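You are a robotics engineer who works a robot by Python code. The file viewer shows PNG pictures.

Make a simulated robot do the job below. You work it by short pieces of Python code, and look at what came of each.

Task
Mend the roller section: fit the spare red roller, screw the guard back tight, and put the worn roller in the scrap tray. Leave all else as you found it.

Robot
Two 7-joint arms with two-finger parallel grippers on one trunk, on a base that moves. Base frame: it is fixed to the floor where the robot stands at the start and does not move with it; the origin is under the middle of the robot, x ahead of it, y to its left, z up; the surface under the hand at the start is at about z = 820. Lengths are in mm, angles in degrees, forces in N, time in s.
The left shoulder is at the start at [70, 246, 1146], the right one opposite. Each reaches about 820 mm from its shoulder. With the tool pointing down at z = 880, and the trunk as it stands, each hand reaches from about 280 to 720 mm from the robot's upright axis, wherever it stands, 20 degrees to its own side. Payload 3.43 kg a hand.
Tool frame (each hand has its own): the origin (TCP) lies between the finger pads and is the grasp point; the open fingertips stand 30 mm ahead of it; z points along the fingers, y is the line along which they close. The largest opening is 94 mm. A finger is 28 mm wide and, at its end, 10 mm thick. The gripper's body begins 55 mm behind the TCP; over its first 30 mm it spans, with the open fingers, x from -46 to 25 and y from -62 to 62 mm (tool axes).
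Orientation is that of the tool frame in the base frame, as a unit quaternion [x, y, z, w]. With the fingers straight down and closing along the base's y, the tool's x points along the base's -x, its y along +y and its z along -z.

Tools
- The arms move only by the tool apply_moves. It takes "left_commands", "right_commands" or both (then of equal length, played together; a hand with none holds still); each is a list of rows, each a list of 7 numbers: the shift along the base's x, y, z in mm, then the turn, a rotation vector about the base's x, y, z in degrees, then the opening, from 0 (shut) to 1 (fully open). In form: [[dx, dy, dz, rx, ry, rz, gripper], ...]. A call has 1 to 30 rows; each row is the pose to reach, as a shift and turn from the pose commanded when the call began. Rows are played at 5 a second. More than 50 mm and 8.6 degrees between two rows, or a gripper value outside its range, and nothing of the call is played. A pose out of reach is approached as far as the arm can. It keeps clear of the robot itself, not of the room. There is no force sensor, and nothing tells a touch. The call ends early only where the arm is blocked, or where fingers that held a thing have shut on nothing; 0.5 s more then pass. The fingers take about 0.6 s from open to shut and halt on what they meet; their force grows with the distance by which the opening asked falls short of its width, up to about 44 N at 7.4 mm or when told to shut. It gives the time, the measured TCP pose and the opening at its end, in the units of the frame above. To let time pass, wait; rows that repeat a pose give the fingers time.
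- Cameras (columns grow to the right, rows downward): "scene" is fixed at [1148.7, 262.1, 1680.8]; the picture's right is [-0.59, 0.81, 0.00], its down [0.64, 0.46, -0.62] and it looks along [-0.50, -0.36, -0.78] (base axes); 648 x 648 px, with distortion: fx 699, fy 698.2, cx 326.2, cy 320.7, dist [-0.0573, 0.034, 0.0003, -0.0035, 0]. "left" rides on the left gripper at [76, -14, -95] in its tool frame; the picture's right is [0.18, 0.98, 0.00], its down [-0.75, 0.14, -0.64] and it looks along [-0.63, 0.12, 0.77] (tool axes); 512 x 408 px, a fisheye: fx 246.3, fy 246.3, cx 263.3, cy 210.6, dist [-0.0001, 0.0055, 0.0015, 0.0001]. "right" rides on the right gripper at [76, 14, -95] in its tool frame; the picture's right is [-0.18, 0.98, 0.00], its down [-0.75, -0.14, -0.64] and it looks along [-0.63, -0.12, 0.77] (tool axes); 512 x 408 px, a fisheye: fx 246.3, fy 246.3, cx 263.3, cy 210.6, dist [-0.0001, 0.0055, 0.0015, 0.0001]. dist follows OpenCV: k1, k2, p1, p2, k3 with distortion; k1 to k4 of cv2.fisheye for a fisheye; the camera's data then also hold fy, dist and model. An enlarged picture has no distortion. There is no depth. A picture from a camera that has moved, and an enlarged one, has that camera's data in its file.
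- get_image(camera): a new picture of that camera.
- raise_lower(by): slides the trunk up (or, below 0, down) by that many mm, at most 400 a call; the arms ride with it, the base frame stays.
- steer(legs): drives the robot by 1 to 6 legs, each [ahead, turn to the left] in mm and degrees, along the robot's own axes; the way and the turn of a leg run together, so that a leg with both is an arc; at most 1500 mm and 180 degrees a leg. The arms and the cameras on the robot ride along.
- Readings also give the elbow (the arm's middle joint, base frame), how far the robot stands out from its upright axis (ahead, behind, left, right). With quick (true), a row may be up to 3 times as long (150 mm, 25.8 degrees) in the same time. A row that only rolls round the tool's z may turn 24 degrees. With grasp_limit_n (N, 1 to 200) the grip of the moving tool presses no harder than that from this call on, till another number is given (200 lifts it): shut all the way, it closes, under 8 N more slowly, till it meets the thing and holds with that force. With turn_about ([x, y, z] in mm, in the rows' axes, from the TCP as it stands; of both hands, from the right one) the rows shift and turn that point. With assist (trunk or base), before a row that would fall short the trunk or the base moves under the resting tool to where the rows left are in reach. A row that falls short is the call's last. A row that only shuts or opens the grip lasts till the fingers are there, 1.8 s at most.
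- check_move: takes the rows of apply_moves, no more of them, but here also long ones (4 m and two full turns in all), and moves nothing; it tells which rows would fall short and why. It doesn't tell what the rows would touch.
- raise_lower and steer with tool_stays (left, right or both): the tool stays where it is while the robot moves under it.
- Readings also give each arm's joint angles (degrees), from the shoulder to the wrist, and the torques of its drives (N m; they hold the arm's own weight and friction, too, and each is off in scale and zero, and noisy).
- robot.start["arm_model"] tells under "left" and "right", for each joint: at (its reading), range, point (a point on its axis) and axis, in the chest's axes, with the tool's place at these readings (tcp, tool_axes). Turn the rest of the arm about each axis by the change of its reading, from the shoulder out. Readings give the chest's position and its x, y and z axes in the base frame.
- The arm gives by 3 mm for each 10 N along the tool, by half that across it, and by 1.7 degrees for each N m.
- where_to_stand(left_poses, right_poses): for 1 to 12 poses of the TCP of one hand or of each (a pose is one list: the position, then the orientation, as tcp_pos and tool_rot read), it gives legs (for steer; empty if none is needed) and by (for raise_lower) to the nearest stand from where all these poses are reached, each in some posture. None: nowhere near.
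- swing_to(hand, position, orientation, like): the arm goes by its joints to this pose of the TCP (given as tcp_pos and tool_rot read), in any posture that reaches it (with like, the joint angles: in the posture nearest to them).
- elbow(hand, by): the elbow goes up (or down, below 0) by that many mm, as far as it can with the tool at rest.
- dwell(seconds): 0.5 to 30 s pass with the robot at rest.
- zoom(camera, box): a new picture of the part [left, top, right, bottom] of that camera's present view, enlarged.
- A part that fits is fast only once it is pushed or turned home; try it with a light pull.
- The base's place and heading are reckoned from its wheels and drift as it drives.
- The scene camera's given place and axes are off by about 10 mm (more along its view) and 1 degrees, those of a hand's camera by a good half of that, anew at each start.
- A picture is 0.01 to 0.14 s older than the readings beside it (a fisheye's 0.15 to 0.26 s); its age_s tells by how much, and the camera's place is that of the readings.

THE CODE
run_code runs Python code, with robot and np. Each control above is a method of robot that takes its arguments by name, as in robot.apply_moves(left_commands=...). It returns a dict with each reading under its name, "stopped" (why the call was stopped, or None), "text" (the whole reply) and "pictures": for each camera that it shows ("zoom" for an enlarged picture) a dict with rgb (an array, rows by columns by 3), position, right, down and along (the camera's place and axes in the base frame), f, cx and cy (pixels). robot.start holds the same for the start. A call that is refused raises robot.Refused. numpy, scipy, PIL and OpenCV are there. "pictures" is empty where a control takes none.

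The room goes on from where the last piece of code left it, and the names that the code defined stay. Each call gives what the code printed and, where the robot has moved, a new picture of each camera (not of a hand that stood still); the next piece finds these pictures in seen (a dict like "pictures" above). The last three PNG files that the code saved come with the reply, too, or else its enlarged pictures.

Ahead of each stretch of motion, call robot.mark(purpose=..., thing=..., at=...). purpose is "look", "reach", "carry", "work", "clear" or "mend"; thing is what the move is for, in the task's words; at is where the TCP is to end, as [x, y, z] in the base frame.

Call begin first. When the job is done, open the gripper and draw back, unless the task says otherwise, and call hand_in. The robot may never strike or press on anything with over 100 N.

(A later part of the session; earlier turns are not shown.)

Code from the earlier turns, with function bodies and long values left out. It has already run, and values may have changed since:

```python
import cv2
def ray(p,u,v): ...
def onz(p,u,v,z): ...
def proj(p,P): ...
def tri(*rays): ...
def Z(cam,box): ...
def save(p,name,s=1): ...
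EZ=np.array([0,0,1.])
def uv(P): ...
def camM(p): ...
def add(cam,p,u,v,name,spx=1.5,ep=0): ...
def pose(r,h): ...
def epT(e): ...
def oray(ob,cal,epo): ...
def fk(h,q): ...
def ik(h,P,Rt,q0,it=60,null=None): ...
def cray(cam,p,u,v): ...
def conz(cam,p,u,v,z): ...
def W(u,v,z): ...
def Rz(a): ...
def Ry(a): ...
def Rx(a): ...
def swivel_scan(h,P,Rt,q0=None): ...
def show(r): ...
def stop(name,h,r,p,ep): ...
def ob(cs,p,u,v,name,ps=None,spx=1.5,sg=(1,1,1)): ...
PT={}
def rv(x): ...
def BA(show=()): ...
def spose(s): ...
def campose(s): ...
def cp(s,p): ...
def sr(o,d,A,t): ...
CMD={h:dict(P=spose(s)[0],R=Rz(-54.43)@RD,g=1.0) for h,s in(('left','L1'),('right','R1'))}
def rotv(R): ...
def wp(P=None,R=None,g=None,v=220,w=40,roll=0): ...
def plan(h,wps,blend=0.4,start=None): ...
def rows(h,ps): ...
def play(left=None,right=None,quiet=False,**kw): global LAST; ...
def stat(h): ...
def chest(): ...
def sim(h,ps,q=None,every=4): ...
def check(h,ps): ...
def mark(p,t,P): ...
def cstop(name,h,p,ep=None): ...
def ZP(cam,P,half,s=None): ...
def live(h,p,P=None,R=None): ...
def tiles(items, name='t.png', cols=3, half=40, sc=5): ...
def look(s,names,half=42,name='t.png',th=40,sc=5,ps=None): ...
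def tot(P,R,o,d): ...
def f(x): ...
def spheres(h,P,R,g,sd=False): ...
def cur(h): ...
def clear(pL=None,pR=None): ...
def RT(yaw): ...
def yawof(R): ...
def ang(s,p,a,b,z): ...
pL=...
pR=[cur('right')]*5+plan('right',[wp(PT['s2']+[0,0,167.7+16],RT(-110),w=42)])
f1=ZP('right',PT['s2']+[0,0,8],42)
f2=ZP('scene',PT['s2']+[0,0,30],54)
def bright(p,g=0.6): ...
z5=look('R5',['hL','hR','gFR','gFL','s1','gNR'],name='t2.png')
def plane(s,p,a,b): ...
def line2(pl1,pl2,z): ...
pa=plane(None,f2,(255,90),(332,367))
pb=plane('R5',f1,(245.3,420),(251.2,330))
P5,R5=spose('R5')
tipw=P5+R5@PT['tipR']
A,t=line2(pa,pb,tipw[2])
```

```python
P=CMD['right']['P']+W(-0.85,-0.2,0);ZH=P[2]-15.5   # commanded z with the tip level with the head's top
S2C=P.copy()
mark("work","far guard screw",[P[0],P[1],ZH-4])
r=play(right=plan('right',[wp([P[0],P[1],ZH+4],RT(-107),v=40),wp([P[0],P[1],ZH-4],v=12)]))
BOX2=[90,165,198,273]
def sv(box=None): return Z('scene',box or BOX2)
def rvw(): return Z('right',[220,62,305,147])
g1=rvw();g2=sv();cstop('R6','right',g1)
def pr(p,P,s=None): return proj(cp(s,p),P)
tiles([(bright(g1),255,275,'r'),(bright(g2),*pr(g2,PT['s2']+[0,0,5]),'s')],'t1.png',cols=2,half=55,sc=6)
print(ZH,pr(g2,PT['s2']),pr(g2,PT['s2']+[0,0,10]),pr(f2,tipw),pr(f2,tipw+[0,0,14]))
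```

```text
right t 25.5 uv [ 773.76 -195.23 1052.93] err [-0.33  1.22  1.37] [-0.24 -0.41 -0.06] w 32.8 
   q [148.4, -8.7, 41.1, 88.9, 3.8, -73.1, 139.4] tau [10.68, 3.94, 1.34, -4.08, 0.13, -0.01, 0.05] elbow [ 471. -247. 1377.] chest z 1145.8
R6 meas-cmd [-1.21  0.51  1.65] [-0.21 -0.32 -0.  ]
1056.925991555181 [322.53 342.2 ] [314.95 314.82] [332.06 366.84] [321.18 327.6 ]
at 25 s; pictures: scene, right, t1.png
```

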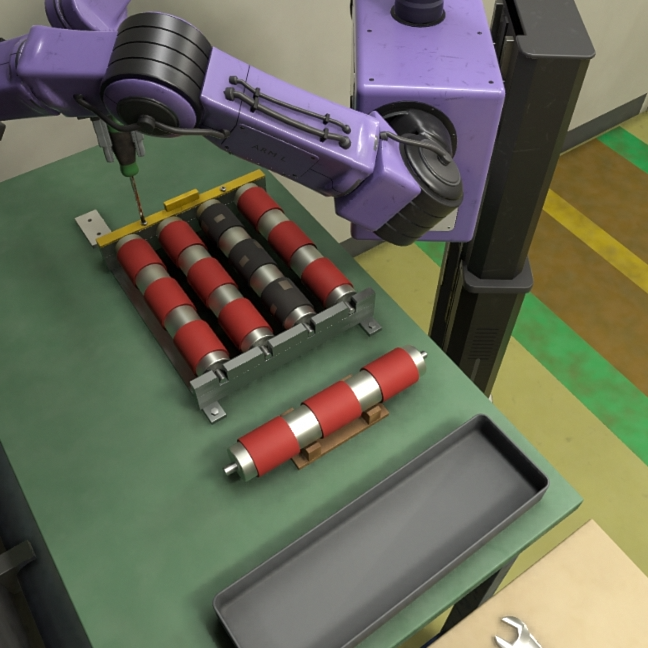

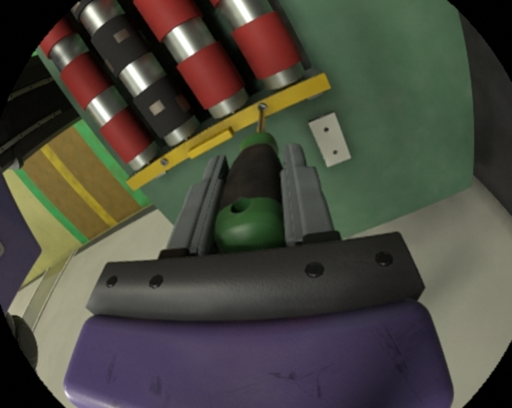

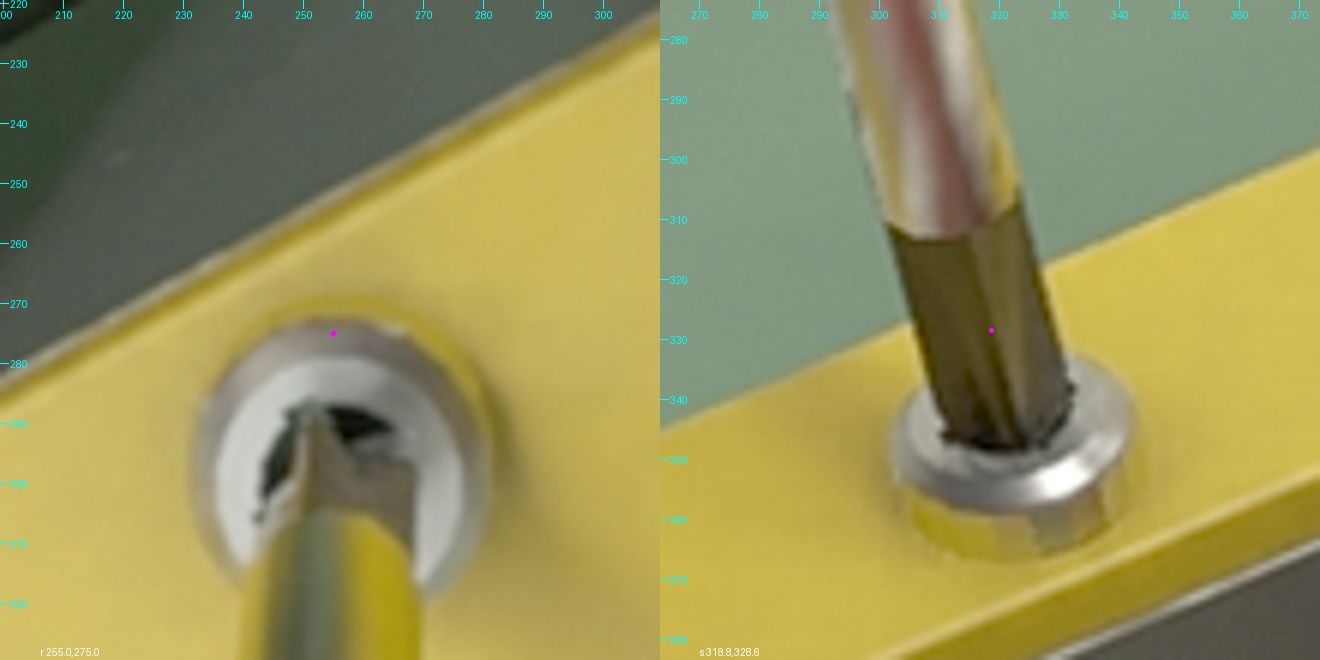

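```python
print([(p['f'],p['cx'],p['cy']) for p in (f1,g1,f2,g2)])
def warp(p,ref):
    s=ref['f']/p['f'];M=np.array([[s,0,ref['cx']-s*p['cx']],[0,s,ref['cy']-s*p['cy']]]);q=dict(ref);q['rgb']=cv2.warpAffine(p['rgb'],M,ref['rgb'].shape[1::-1],flags=cv2.INTER_CUBIC);return q
def match(a,b,u,v,hw,hh,sr=70):
    u,v=int(u),int(v);T=a['rgb'][v-hh:v+hh,u-hw:u+hw];x0,y0=max(0,u-hw-sr),max(0,v-hh-sr);S=b['rgb'][y0:v+hh+sr,x0:u+hw+sr]
    m=cv2.matchTemplate(S,T,cv2.TM_CCOEFF_NORMED);y,x=np.unravel_index(m.argmax(),m.shape)
    def sub(l,c,r): return (l-r)/(2*(l-2*c+r))
    dx=sub(*m[y,x-1:x+2]) if 0<x<m.shape[1]-1 else 0;dy=sub(*m[y-1:y+2,x]) if 0<y<m.shape[0]-1 else 0
    return np.array([x0+x+dx-(u-hw),y0+y+dy-(v-hh)]),round(float(m.max()),2)
f1w=warp(f1,g1);f2w=warp(f2,g2)
print(match(f1w,g1,250,470,60,30,10))
tiles([(bright(f1w),255,310,'before'),(bright(g1),255,310,'now'),(bright(f1w),250,440,'before'),(bright(g1),250,440,'now'),(bright(f2w),305,290,'before'),(bright(g2),312,320,'now')],'t1.png',cols=2,half=45,sc=5)
```

```text
[(1205.6, 257.7, 824.8), (1183.6, 260.1, 824.7), (4146.4, 1432.0, 996.9), (4152.7, 1409.6, 932.0)]
(array([-0.01,  0.01]), 0.99)
at 25 s; pictures: t1.png
```

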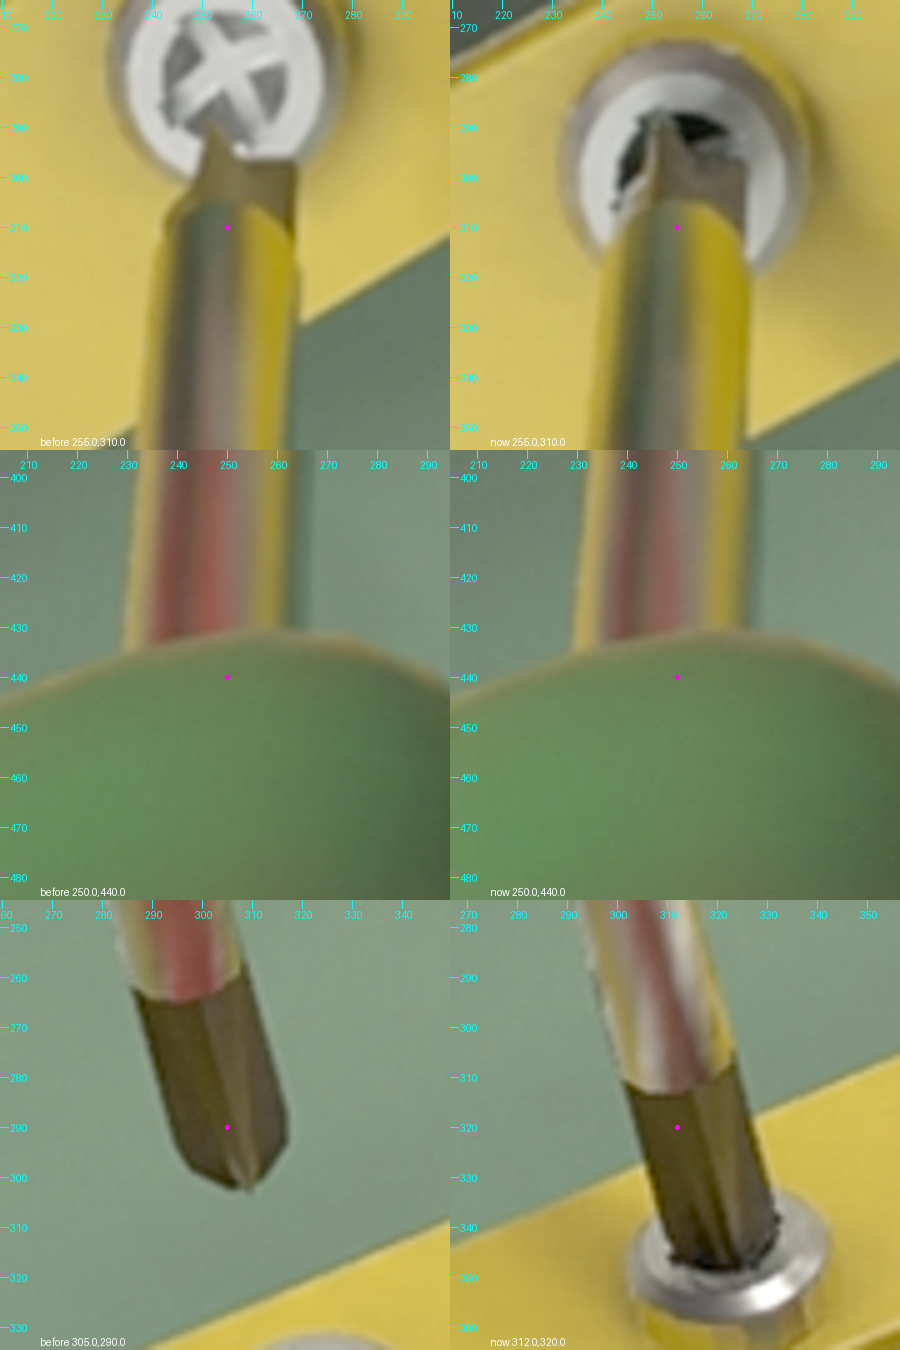

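```python
def roll(total,dz=0,step=22,h='right',start=None,ease=True):
    c=start or CMD[h];n=int(np.ceil(abs(total)/step))+(1 if ease else 0)
    w=np.ones(n)
    if ease: w[0]=w[-1]=.5
    s=np.cumsum(w)/w.sum()
    return [(c['P']+[0,0,dz*k],Rz(total*k)@c['R'],c['g']) for k in s]
clear(None,roll(305))
c=CMD['right'];c2_=dict(c,P=c['P']-[0,0,1.2])
r=play(right=[(c2_['P'],c['R'],0.)]+roll(135,start=c2_))
def peek(S,box=None,name='t1.png',dz=5):
    global g1,g2
    g1=rvw();g2=sv(box)
    tiles([(bright(g1),255,300,'r'),(bright(g2),*pr(g2,S+[0,0,dz]),'s')],name,cols=2,half=50,sc=6)
gA1,gA2=g1,g2
peek(PT['s2']);print(match(gA1,g1,250,470,60,30,10))
```

```text
hand gap [62, 62, 69, 80, 73, 73, 78, 71, 63, 62, 67, 68, 40, 24, 24]
right t 27.7 uv [ 773.76 -195.23 1051.73] err [-0.39  1.09  2.17] [-0.18 -0.45  0.24] w 32.8 
   q [124.3, 8.8, 68.4, 89.1, -27.8, -92.3, 33.6] tau [11.63, 1.6, 4.47, -1.91, 0.33, 0.12, 0.01] elbow [ 485. -358. 1300.] chest z 1145.7
(array([-10.  ,  -8.02]), 0.31)
at 28 s; pictures: scene, right, t1.png
```

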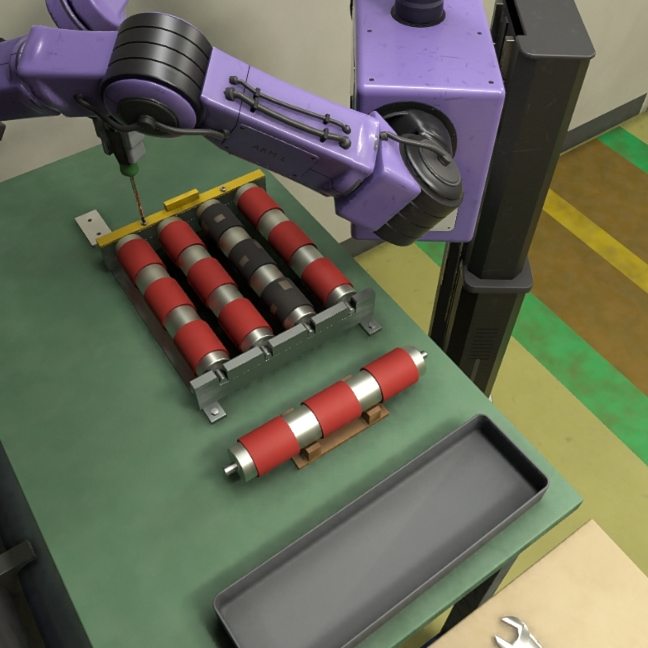

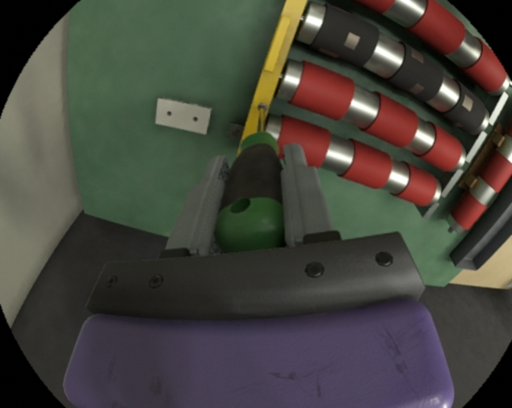

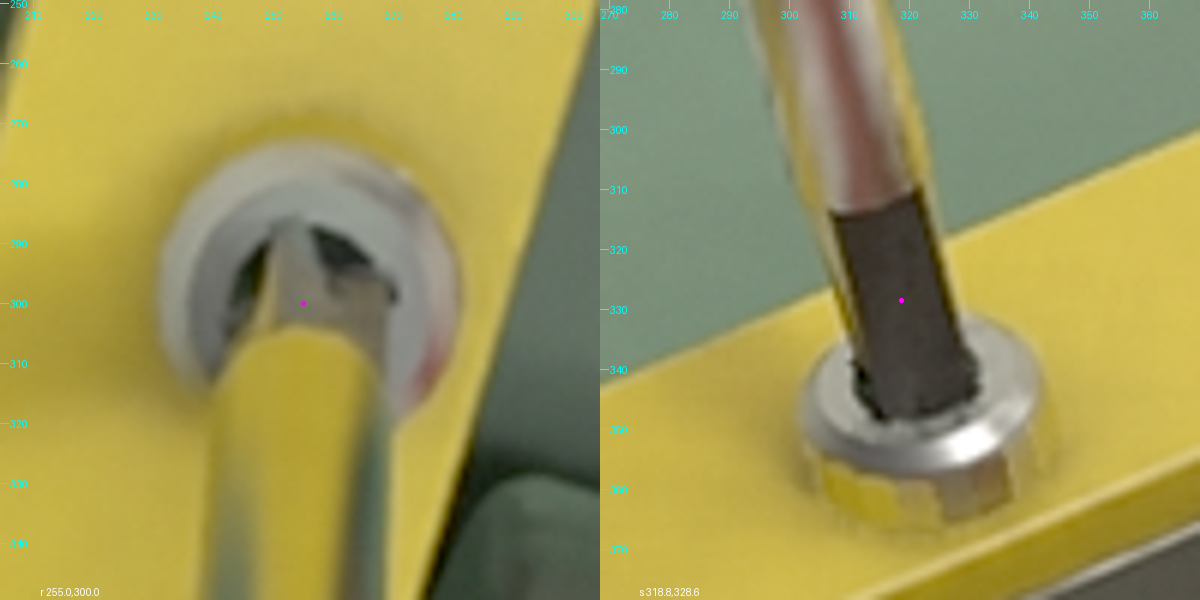

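```python
def headrise(a,b,S):
    u,v=pr(a,S);d1=match(a,b,u-16,v+5,8,10,25);d2=match(a,b,u+17,v+1,7,11,25);k=(pr(a,S+[0,0,1])-pr(a,S))
    print('head',d1,d2,'rise',round((d1[0]+d2[0])@k/2/(k@k),2))
headrise(gA2,g2,PT['s2'])
p=roll(200);clear(None,p);check('right',p)
r=play(right=p)
peek(PT['s2']);headrise(gA2,g2,PT['s2'])
```

```text
head (array([ 0.85, -0.72]), 0.88) (array([-0.31, -0.93]), 0.94) rise 0.26
hand gap [80, 71, 63, 62, 66, 75, 49, 29, 23, 36, 47]
every row is in reach
right t 30.4 uv [ 773.76 -195.23 1051.73] err [-0.77  0.96  2.77] [-0.38 -0.25  0.02] w 32.8 
   q [87.2, 9.5, 109.2, 88.9, -40.1, -139.5, -131.8] tau [13.16, -0.37, 4.63, 0.28, 0.25, 0.08, 0.1] elbow [ 521. -384. 1142.] chest z 1144.7
head (array([-0.19, -2.14]), 0.93) (array([-0.73, -2.19]), 0.94) rise 0.78
at 30 s; pictures: scene, right, t1.png
```

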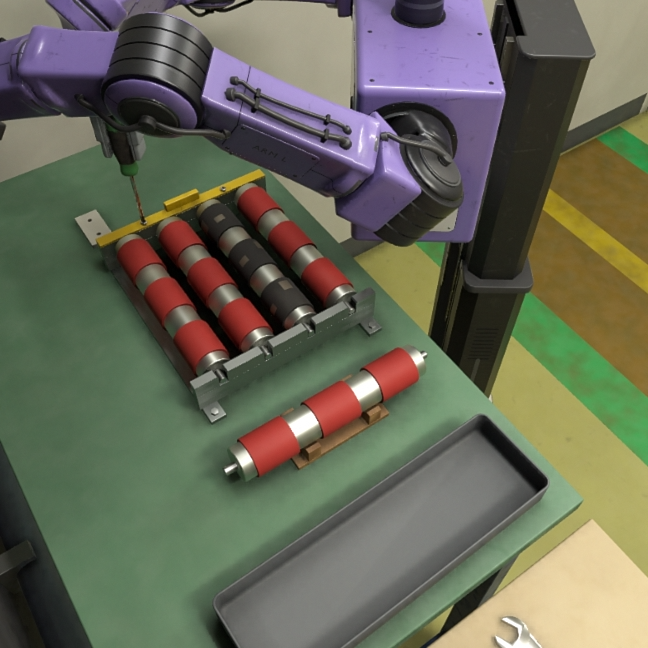

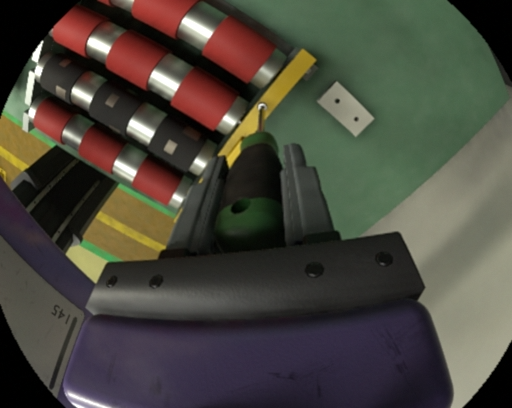

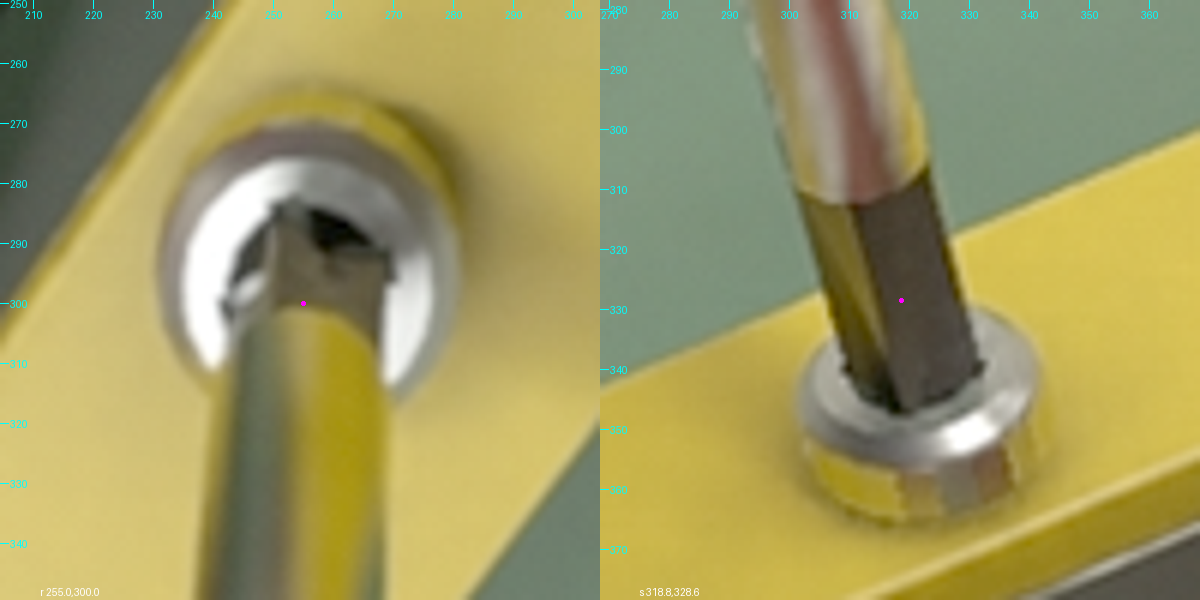

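```python
def at(P=None,dz=0,h='right',start=None):
    c=start or CMD[h];return dict(c,P=(c['P'] if P is None else np.array(P,float))+[0,0,dz])
def row(c): return (c['P'],c['R'],c['g'])
def endof(p): return dict(P=p[-1][0],R=p[-1][1],g=p[-1][2])
c=at(dz=10);p=[row(at(dz=4)),row(c)]+roll(-363,start=c,step=23.5)
r=play(right=p)
peek(PT['s2'],dz=8);cstop('R7','right',g1)
```

```text
right t 34.9 uv [ 773.76 -195.23 1061.73] err [-0.71  2.35  0.27] [0.   0.   0.07] w 32.7 
   q [154.0, -14.6, 34.9, 88.6, 16.1, -73.0, 159.1] tau [12.01, 6.12, 0.22, -5.81, -0.11, -0.11, -0.01] elbow [ 464. -212. 1381.] chest z 1146.3
R7 meas-cmd [-1.3   1.09 -0.64] [ 0.02 -0.01  0.05]
at 35 s; pictures: scene, right, t1.png
```

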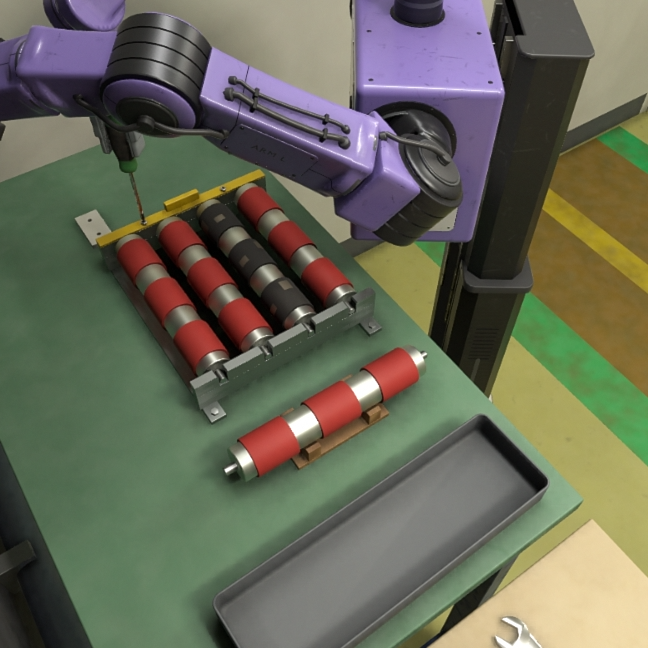

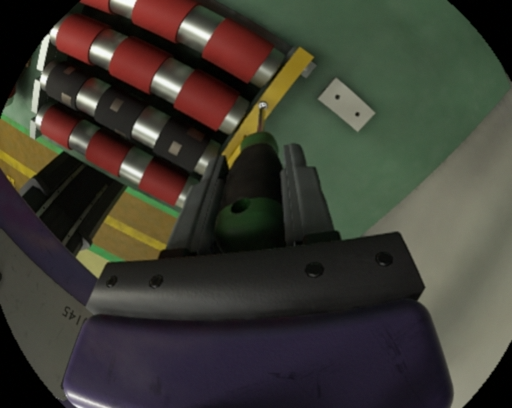

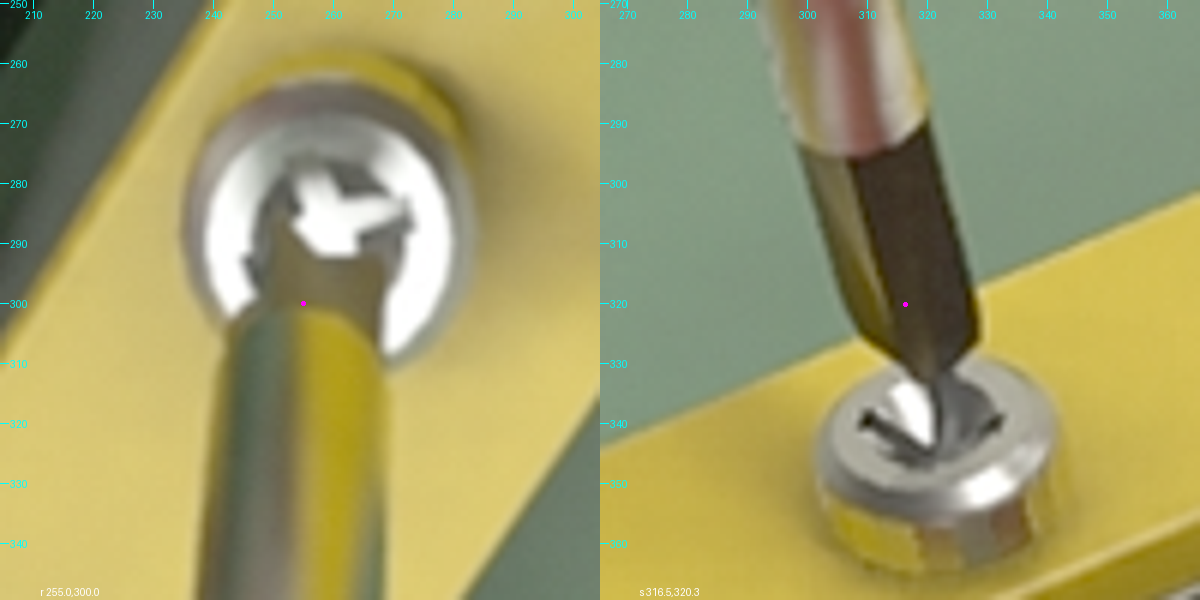

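```python
gB2=g2
c=at(CMD['right']['P']+W(.7,0,0),-4);c2_=at(start=c,dz=-4.3)
p=[row(c),row(c2_),row(c2_)]+roll(363,start=c2_,step=23.5);e=endof(p)
p+=[row(e),row(at(start=e,dz=4)),row(at(start=e,dz=9.5))]
r=play(right=p)
peek(PT['s2'],dz=8);headrise(gB2,g2,PT['s2']+[0,0,.8])
```

```text
right t 39.9 uv [ 774.46 -195.23 1062.93] err [-0.08  2.17  0.47] [ 0.    0.   -0.09] w 32.7 
   q [89.7, 9.6, 107.9, 88.1, -38.5, -138.0, -132.8] tau [15.88, -0.75, 7.35, -0.36, 0.01, -0.16, 0.11] elbow [ 520. -386. 1153.] chest z 1146.0
head (array([-1.06, -2.67]), 0.93) (array([-0.85, -2.69]), 0.96) rise 1.0
at 40 s; pictures: scene, right, t1.png
```

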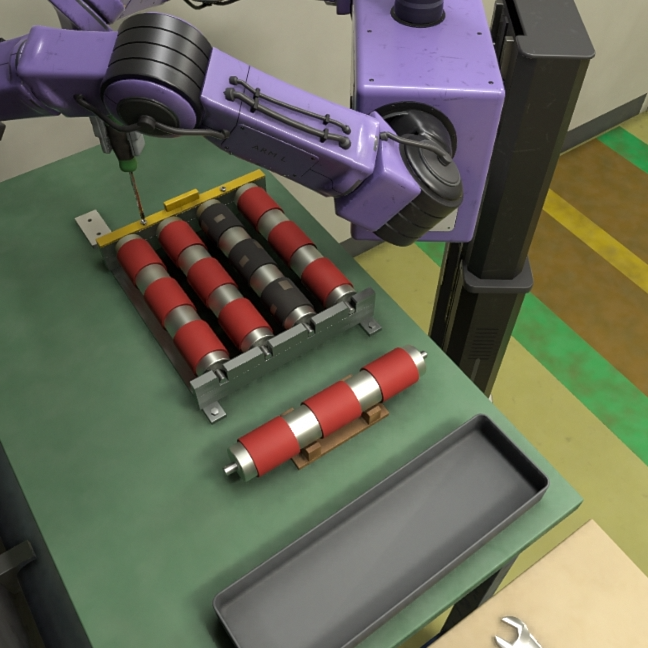

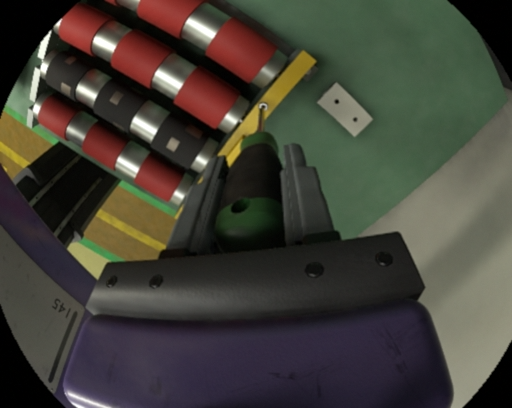

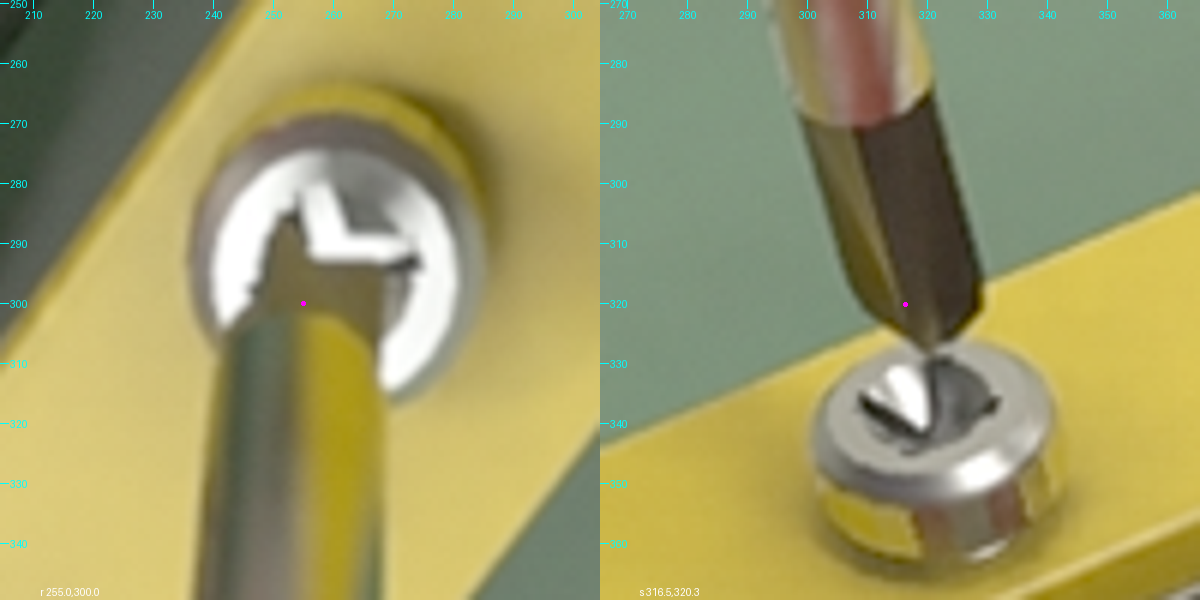

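```python
def cycle(back,fwd,down=8.3,up=9.3,duv=(0,0)):
    p=roll(back,step=23.5) if back else [cur('right')];e=endof(p)
    if not back: p=[]
    c=at(e['P']+W(*duv,0),-(down-4.3),start=e);c2=at(start=c,dz=-4.3)
    p+=[row(c),row(c2),row(c2)]+roll(fwd,start=c2,step=23.5);e=endof(p)
    if up: p+=[row(at(start=e,dz=1)),row(at(start=e,dz=5)),row(at(start=e,dz=up))]
    k=len(roll(back,step=23.5)) if back else 0
    if len(p)>30:
        r=play(right=p[:k],quiet=True)
        if r['stopped']: return r
        p=p[k:]
    return play(right=p)
gB2=g2
r=cycle(-368,375,down=8.6,duv=(.4,-.15))
peek(PT['s2'],dz=8);headrise(gB2,g2,PT['s2']+[0,0,1.8])
```

```text
right t 48.9 uv [ 774.86 -195.38 1063.63] err [-1.01  0.77  0.77] [-0.18 -0.14  0.2 ] w 32.7 
   q [88.3, 9.0, 109.5, 88.0, -38.2, -140.6, -138.1] tau [15.79, 0.11, 7.43, 0.34, 0.0, -0.01, 0.1] elbow [ 523. -382. 1145.] chest z 1144.8
head (array([-0.54, -2.37]), 0.9) (array([-0.82, -2.97]), 0.96) rise 0.97
at 49 s; pictures: scene, right, t1.png
```

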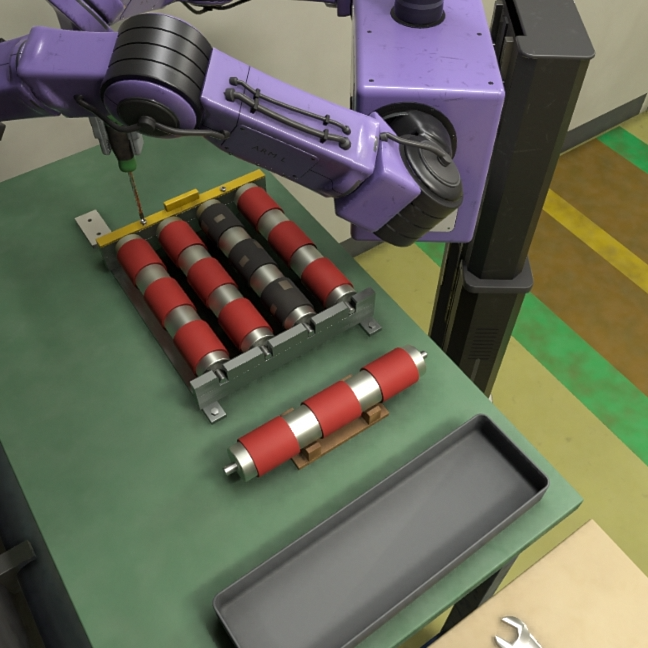

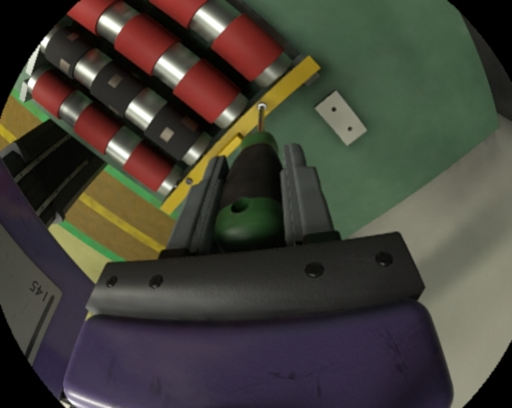

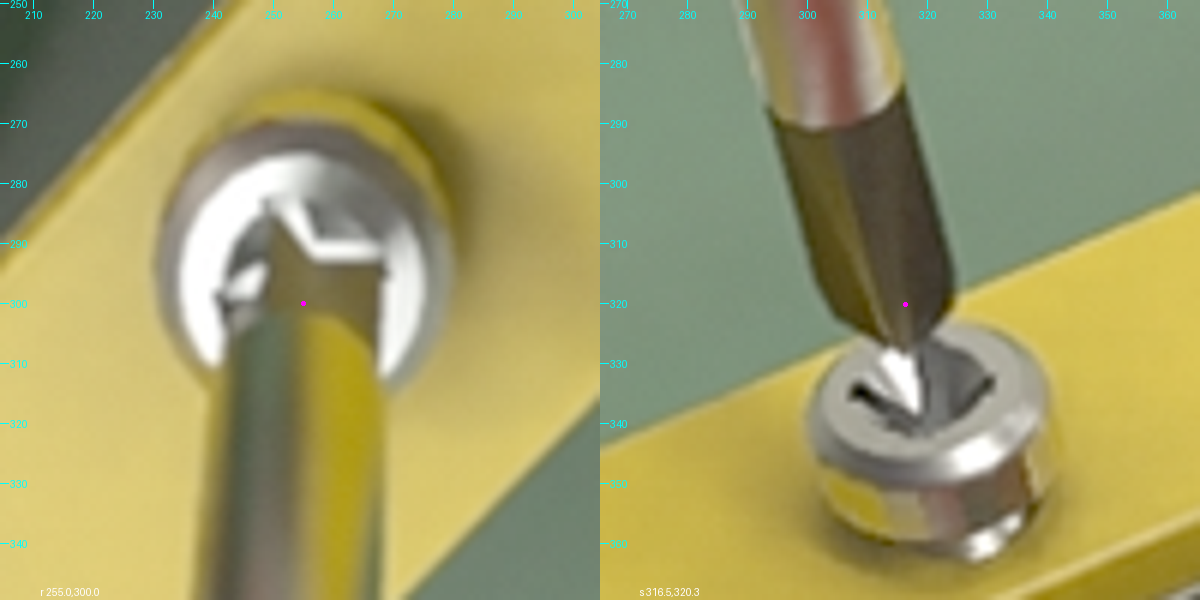

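```python
gB2=g2
r=cycle(-366,370,down=8.3,up=9.5,duv=(-.15,0))
peek(PT['s2'],dz=8);headrise(gB2,g2,PT['s2']+[0,0,2.8])
```

```text
right t 57.7 uv [ 774.71 -195.38 1064.83] err [-0.36  1.15  0.67] [-0.02 -0.16  0.07] w 32.7 
   q [89.1, 9.4, 108.8, 88.1, -38.4, -139.3, -143.0] tau [15.77, -0.49, 7.15, 0.25, -0.01, -0.02, 0.09] elbow [ 523. -387. 1147.] chest z 1143.9
head (array([-0.71, -2.04]), 0.83) (array([-0.79, -2.87]), 0.97) rise 0.91
at 58 s; pictures: scene, right, t1.png
```

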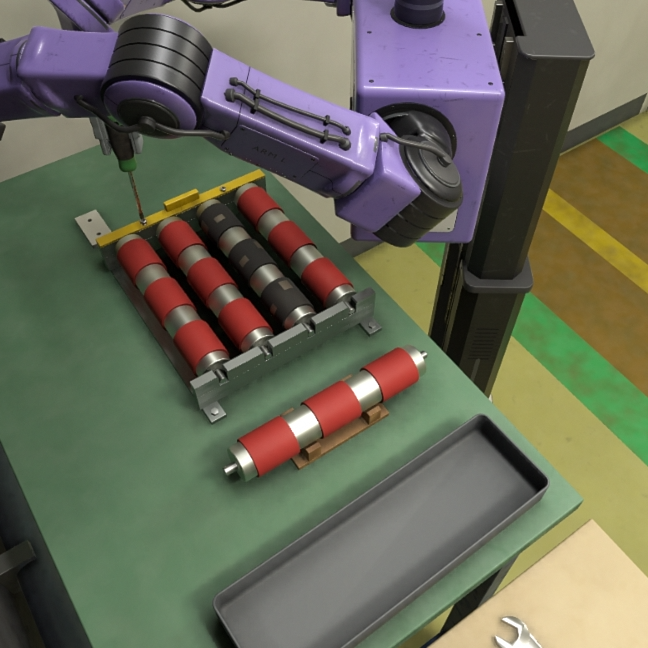

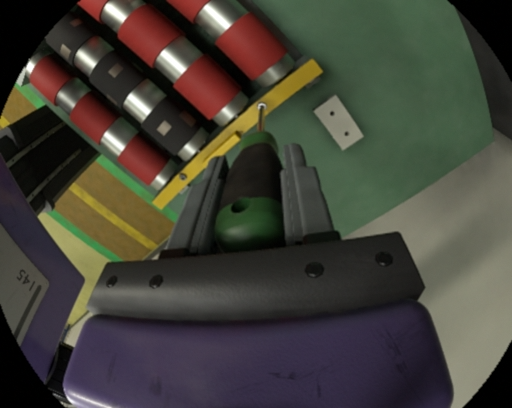

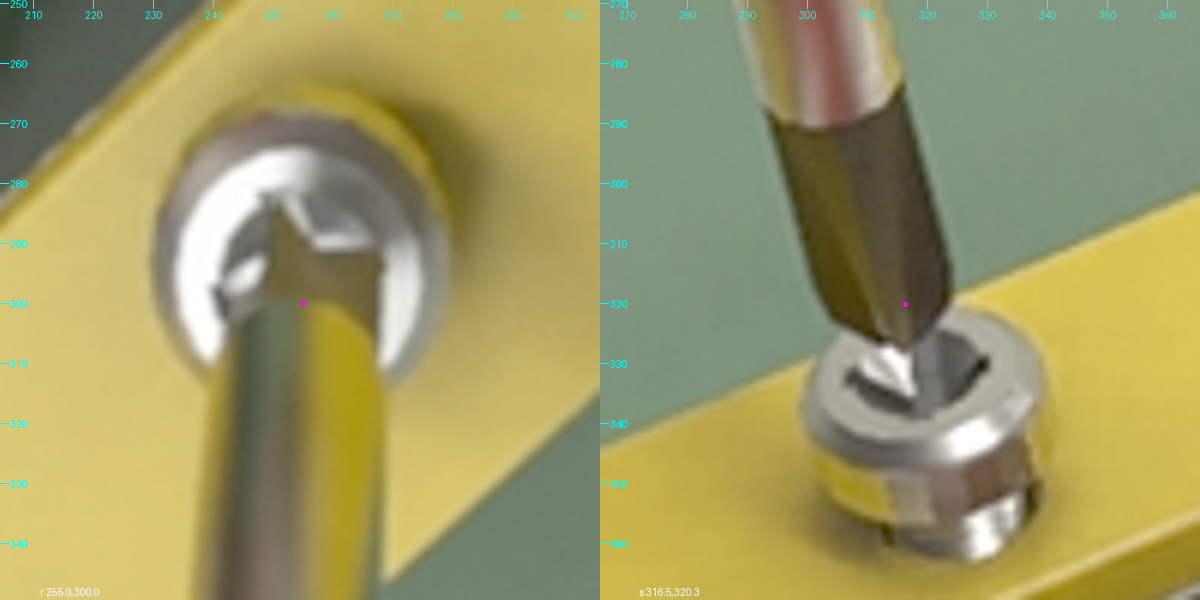

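```python
gB2=g2
r=cycle(-366,366,down=8.0,up=9.5,duv=(-.1,0))
peek(PT['s2'],dz=8);headrise(gB2,g2,PT['s2']+[0,0,3.8])
```

```text
right t 66.7 uv [ 774.61 -195.38 1066.33] err [-0.2   2.54  0.47] [-0.02 -0.16 -0.03] w 32.7 
   q [87.8, 8.9, 110.4, 88.0, -37.8, -141.8, -141.1] tau [15.58, -1.03, 7.17, 0.48, 0.01, -0.04, 0.08] elbow [ 523. -385. 1145.] chest z 1145.0
head (array([-0.8 , -2.76]), 0.89) (array([-0.79, -2.7 ]), 0.97) rise 1.0
at 67 s; pictures: scene, t1.png
```

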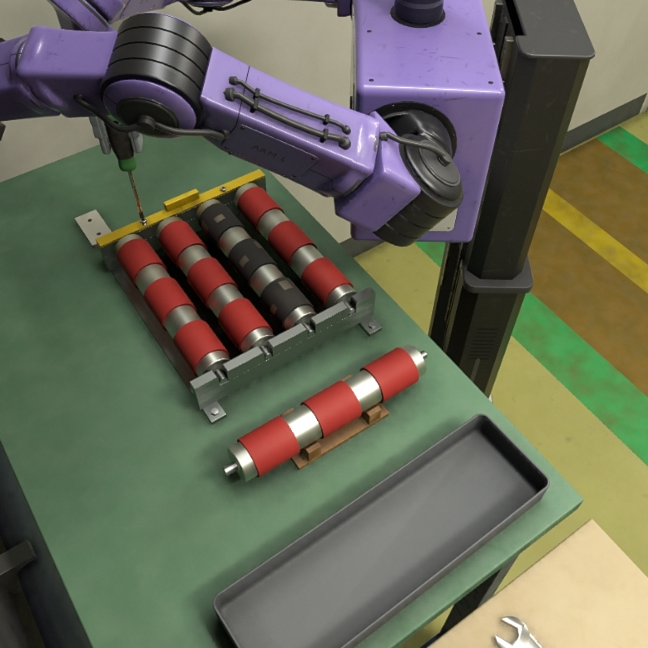

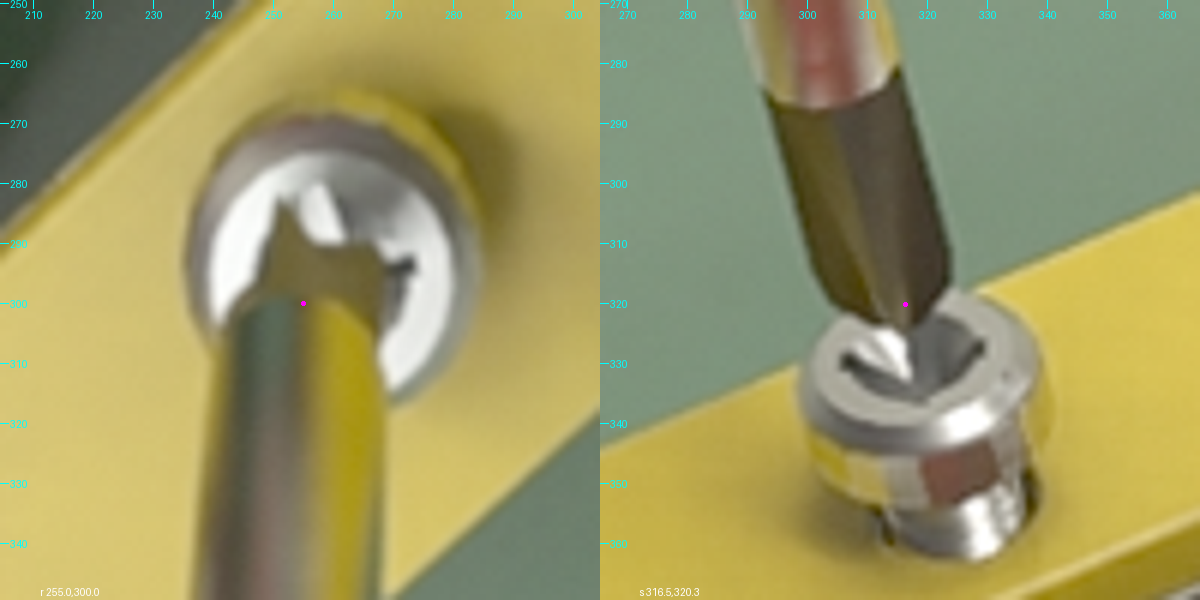

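```python
gB2=g2
r=cycle(-366,366,down=8.0,up=9.3)
peek(PT['s2'],dz=8);headrise(gB2,g2,PT['s2']+[0,0,4.8])
```

```text
right t 75.4 uv [ 774.61 -195.38 1067.63] err [-0.32  1.34  0.27] [-0.25 -0.05  0.18] w 32.7 
   q [88.2, 9.1, 109.8, 88.0, -38.0, -141.1, -141.9] tau [15.84, 0.15, 6.97, 0.25, 0.01, -0.09, 0.09] elbow [ 520. -384. 1148.] chest z 1147.4
head (array([-1.12,  0.72]), 0.95) (array([-1.38,  0.12]), 0.95) rise -0.03
at 75 s; pictures: scene, t1.png
```

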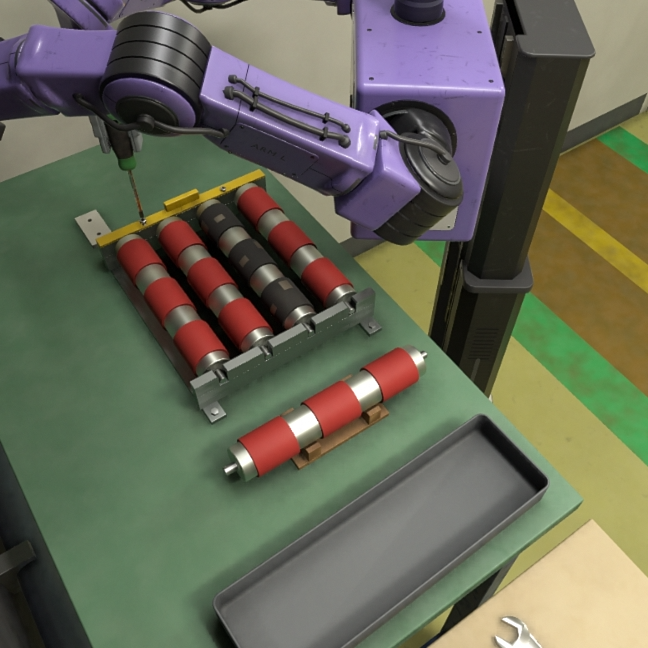

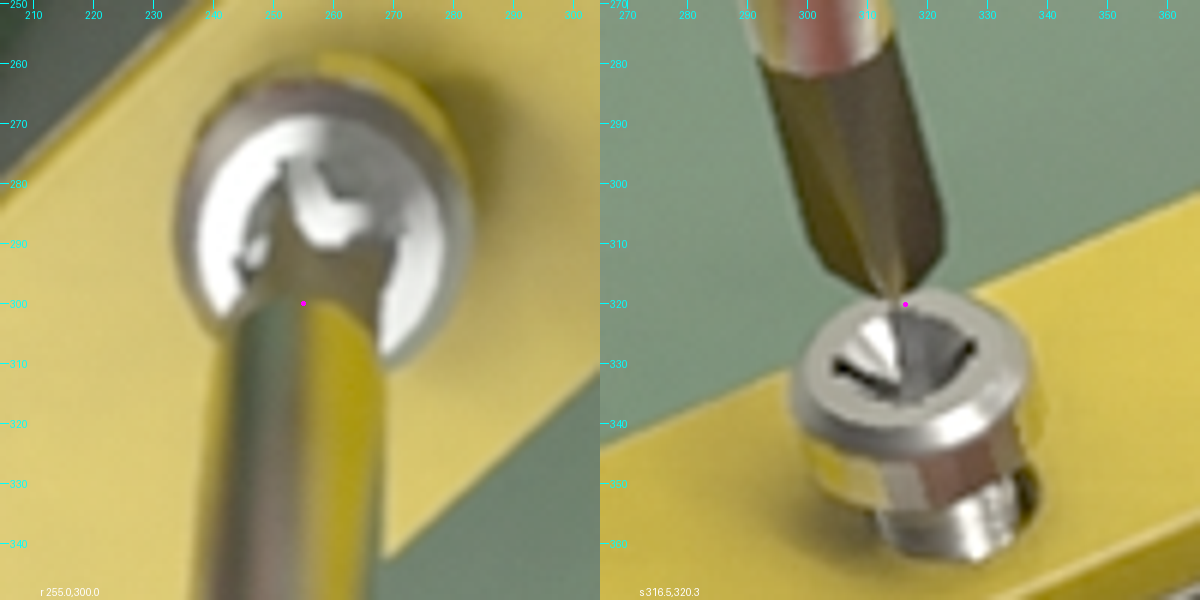

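```python
S2CMD=CMD['right']['P'].copy();print(yawof(CMD['right']['R']))
y0=yawof(CMD['right']['R'])%360
S1CMD=S2CMD+PT['s1']-PT['s2'];S1CMD[2]=1063.5
p=plan('right',[wp(S2CMD+[0,0,25],RT(y0-85),w=112),wp([S1CMD[0],S1CMD[1],S2CMD[2]+25],RT(y0-255),w=112),wp(S1CMD,RT(-108),w=112)])
clear(None,p);print([uv(P+R@[0,0,169.5]).round().tolist() for P,R,g in p])
mark("reach","near guard screw",S1CMD)
r=play(right=p,quick=True)
BOX1=[170,130,278,238]
peek(PT['s1'],BOX1,dz=8);cstop('R8','right',g1)
```

```text
-120.99999999999973
hand gap [56, 42, 34, 46, 75, 93, 104, 121, 145, 171, 188, 204, 217, 217, 208, 204, 205, 207]
[[775.0, -195.0, 900.0], [775.0, -195.0, 904.0], [775.0, -195.0, 911.0], [775.0, -195.0, 918.0], [768.0, -195.0, 922.0], [755.0, -195.0, 923.0], [736.0, -195.0, 923.0], [717.0, -195.0, 923.0], [698.0, -195.0, 923.0], [681.0, -195.0, 923.0], [662.0, -195.0, 923.0], [643.0, -195.0, 923.0], [633.0, -195.0, 920.0], [631.0, -195.0, 914.0], [631.0, -195.0, 908.0], [631.0, -195.0, 901.0], [631.0, -195.0, 896.0], [631.0, -195.0, 894.0]]
right t 79.5 uv [ 630.56 -195.09 1063.5 ] err [0.13 0.78 0.5 ] [ 0.08 -0.08  0.17] w 32.7 
   q [163.3, 13.0, 46.4, 123.2, -7.2, -66.6, 149.1] tau [9.05, 1.99, 2.11, -4.93, -0.11, 0.06, 0.16] elbow [ 352. -297. 1415.] chest z 1146.0
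R8 meas-cmd [-0.92 -0.3   0.3 ] [ 0.02 -0.12  0.18]
at 80 s; pictures: scene, right, t1.png
```

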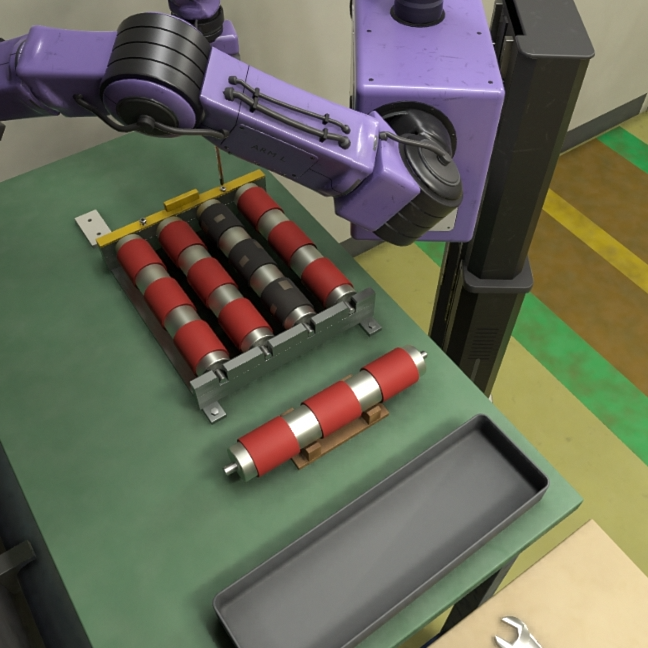

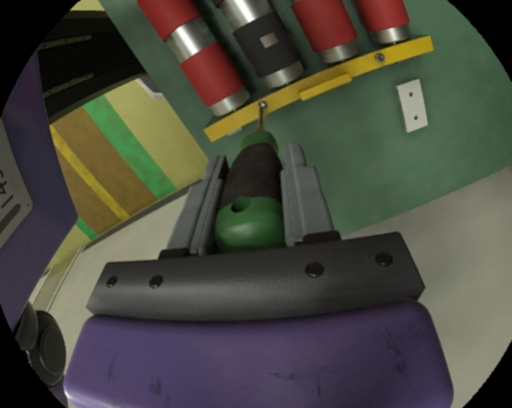

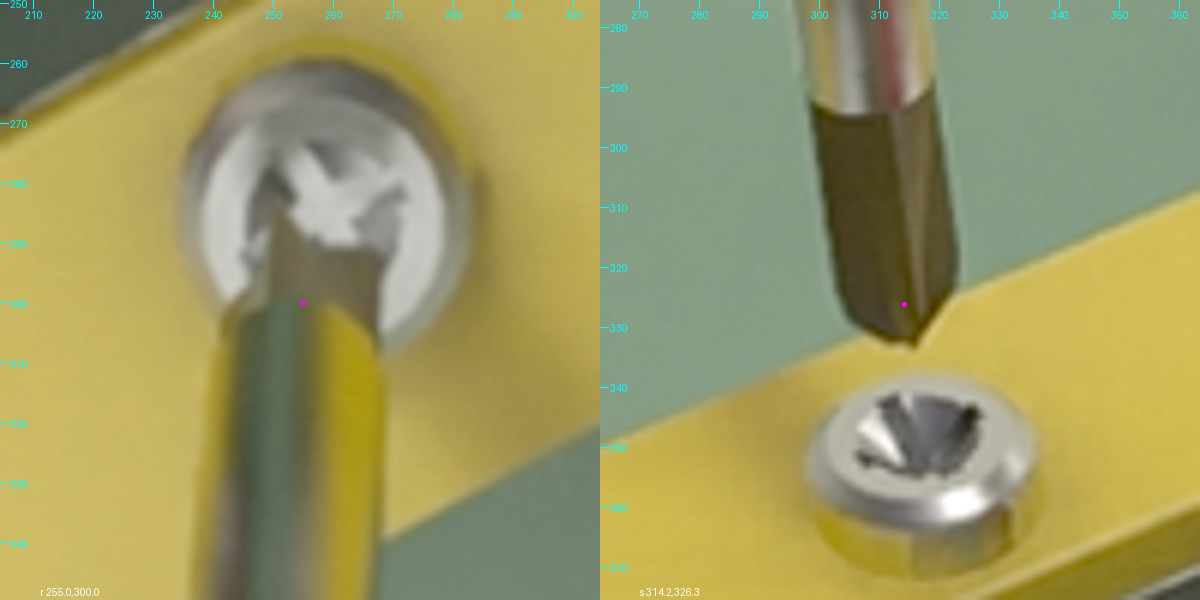

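```python
gS1=gB2=g2
mark("work","near guard screw",S1CMD-[0,0,11])
c=at(CMD['right']['P']+W(.4,.1,0),-6);c['R']=RT(-105);c2_=at(start=c,dz=-5.8)
p=[row(c),row(c2_),row(c2_)]+roll(355,start=c2_,step=23.5);e=endof(p)
p+=[row(at(start=e,dz=1)),row(at(start=e,dz=5)),row(at(start=e,dz=10))]
check('right',p)
r=play(right=p)
peek(PT['s1'],BOX1,dz=8);headrise(gB2,g2,PT['s1'])
```

```text
right hand would fall short: row 12, 13, 14, 15, 16, 17, 18 (row 12: joint 1, 7 at its end (1 is at the shoulder); short by 1.0 mm and 132.0 degrees; another posture of the arm reaches the last pose; with assist the robot looks for a place from which the rows are in reach)
right t 84.7 uv [ 630.96 -194.99 1061.7 ] err [0.96 1.1  1.5 ] [-0.16  0.16  0.02] w 32.7 
   q [84.9, 28.0, 113.1, 123.1, -26.8, -142.1, -134.5] tau [12.55, -0.68, 6.48, -0.61, 0.05, -0.11, 0.04] elbow [ 448. -448. 1137.] chest z 1148.3
head (array([-0.7 , -3.06]), 0.86) (array([-0.29, -2.07]), 0.89) rise 0.94
at 85 s; pictures: scene, t1.png
```

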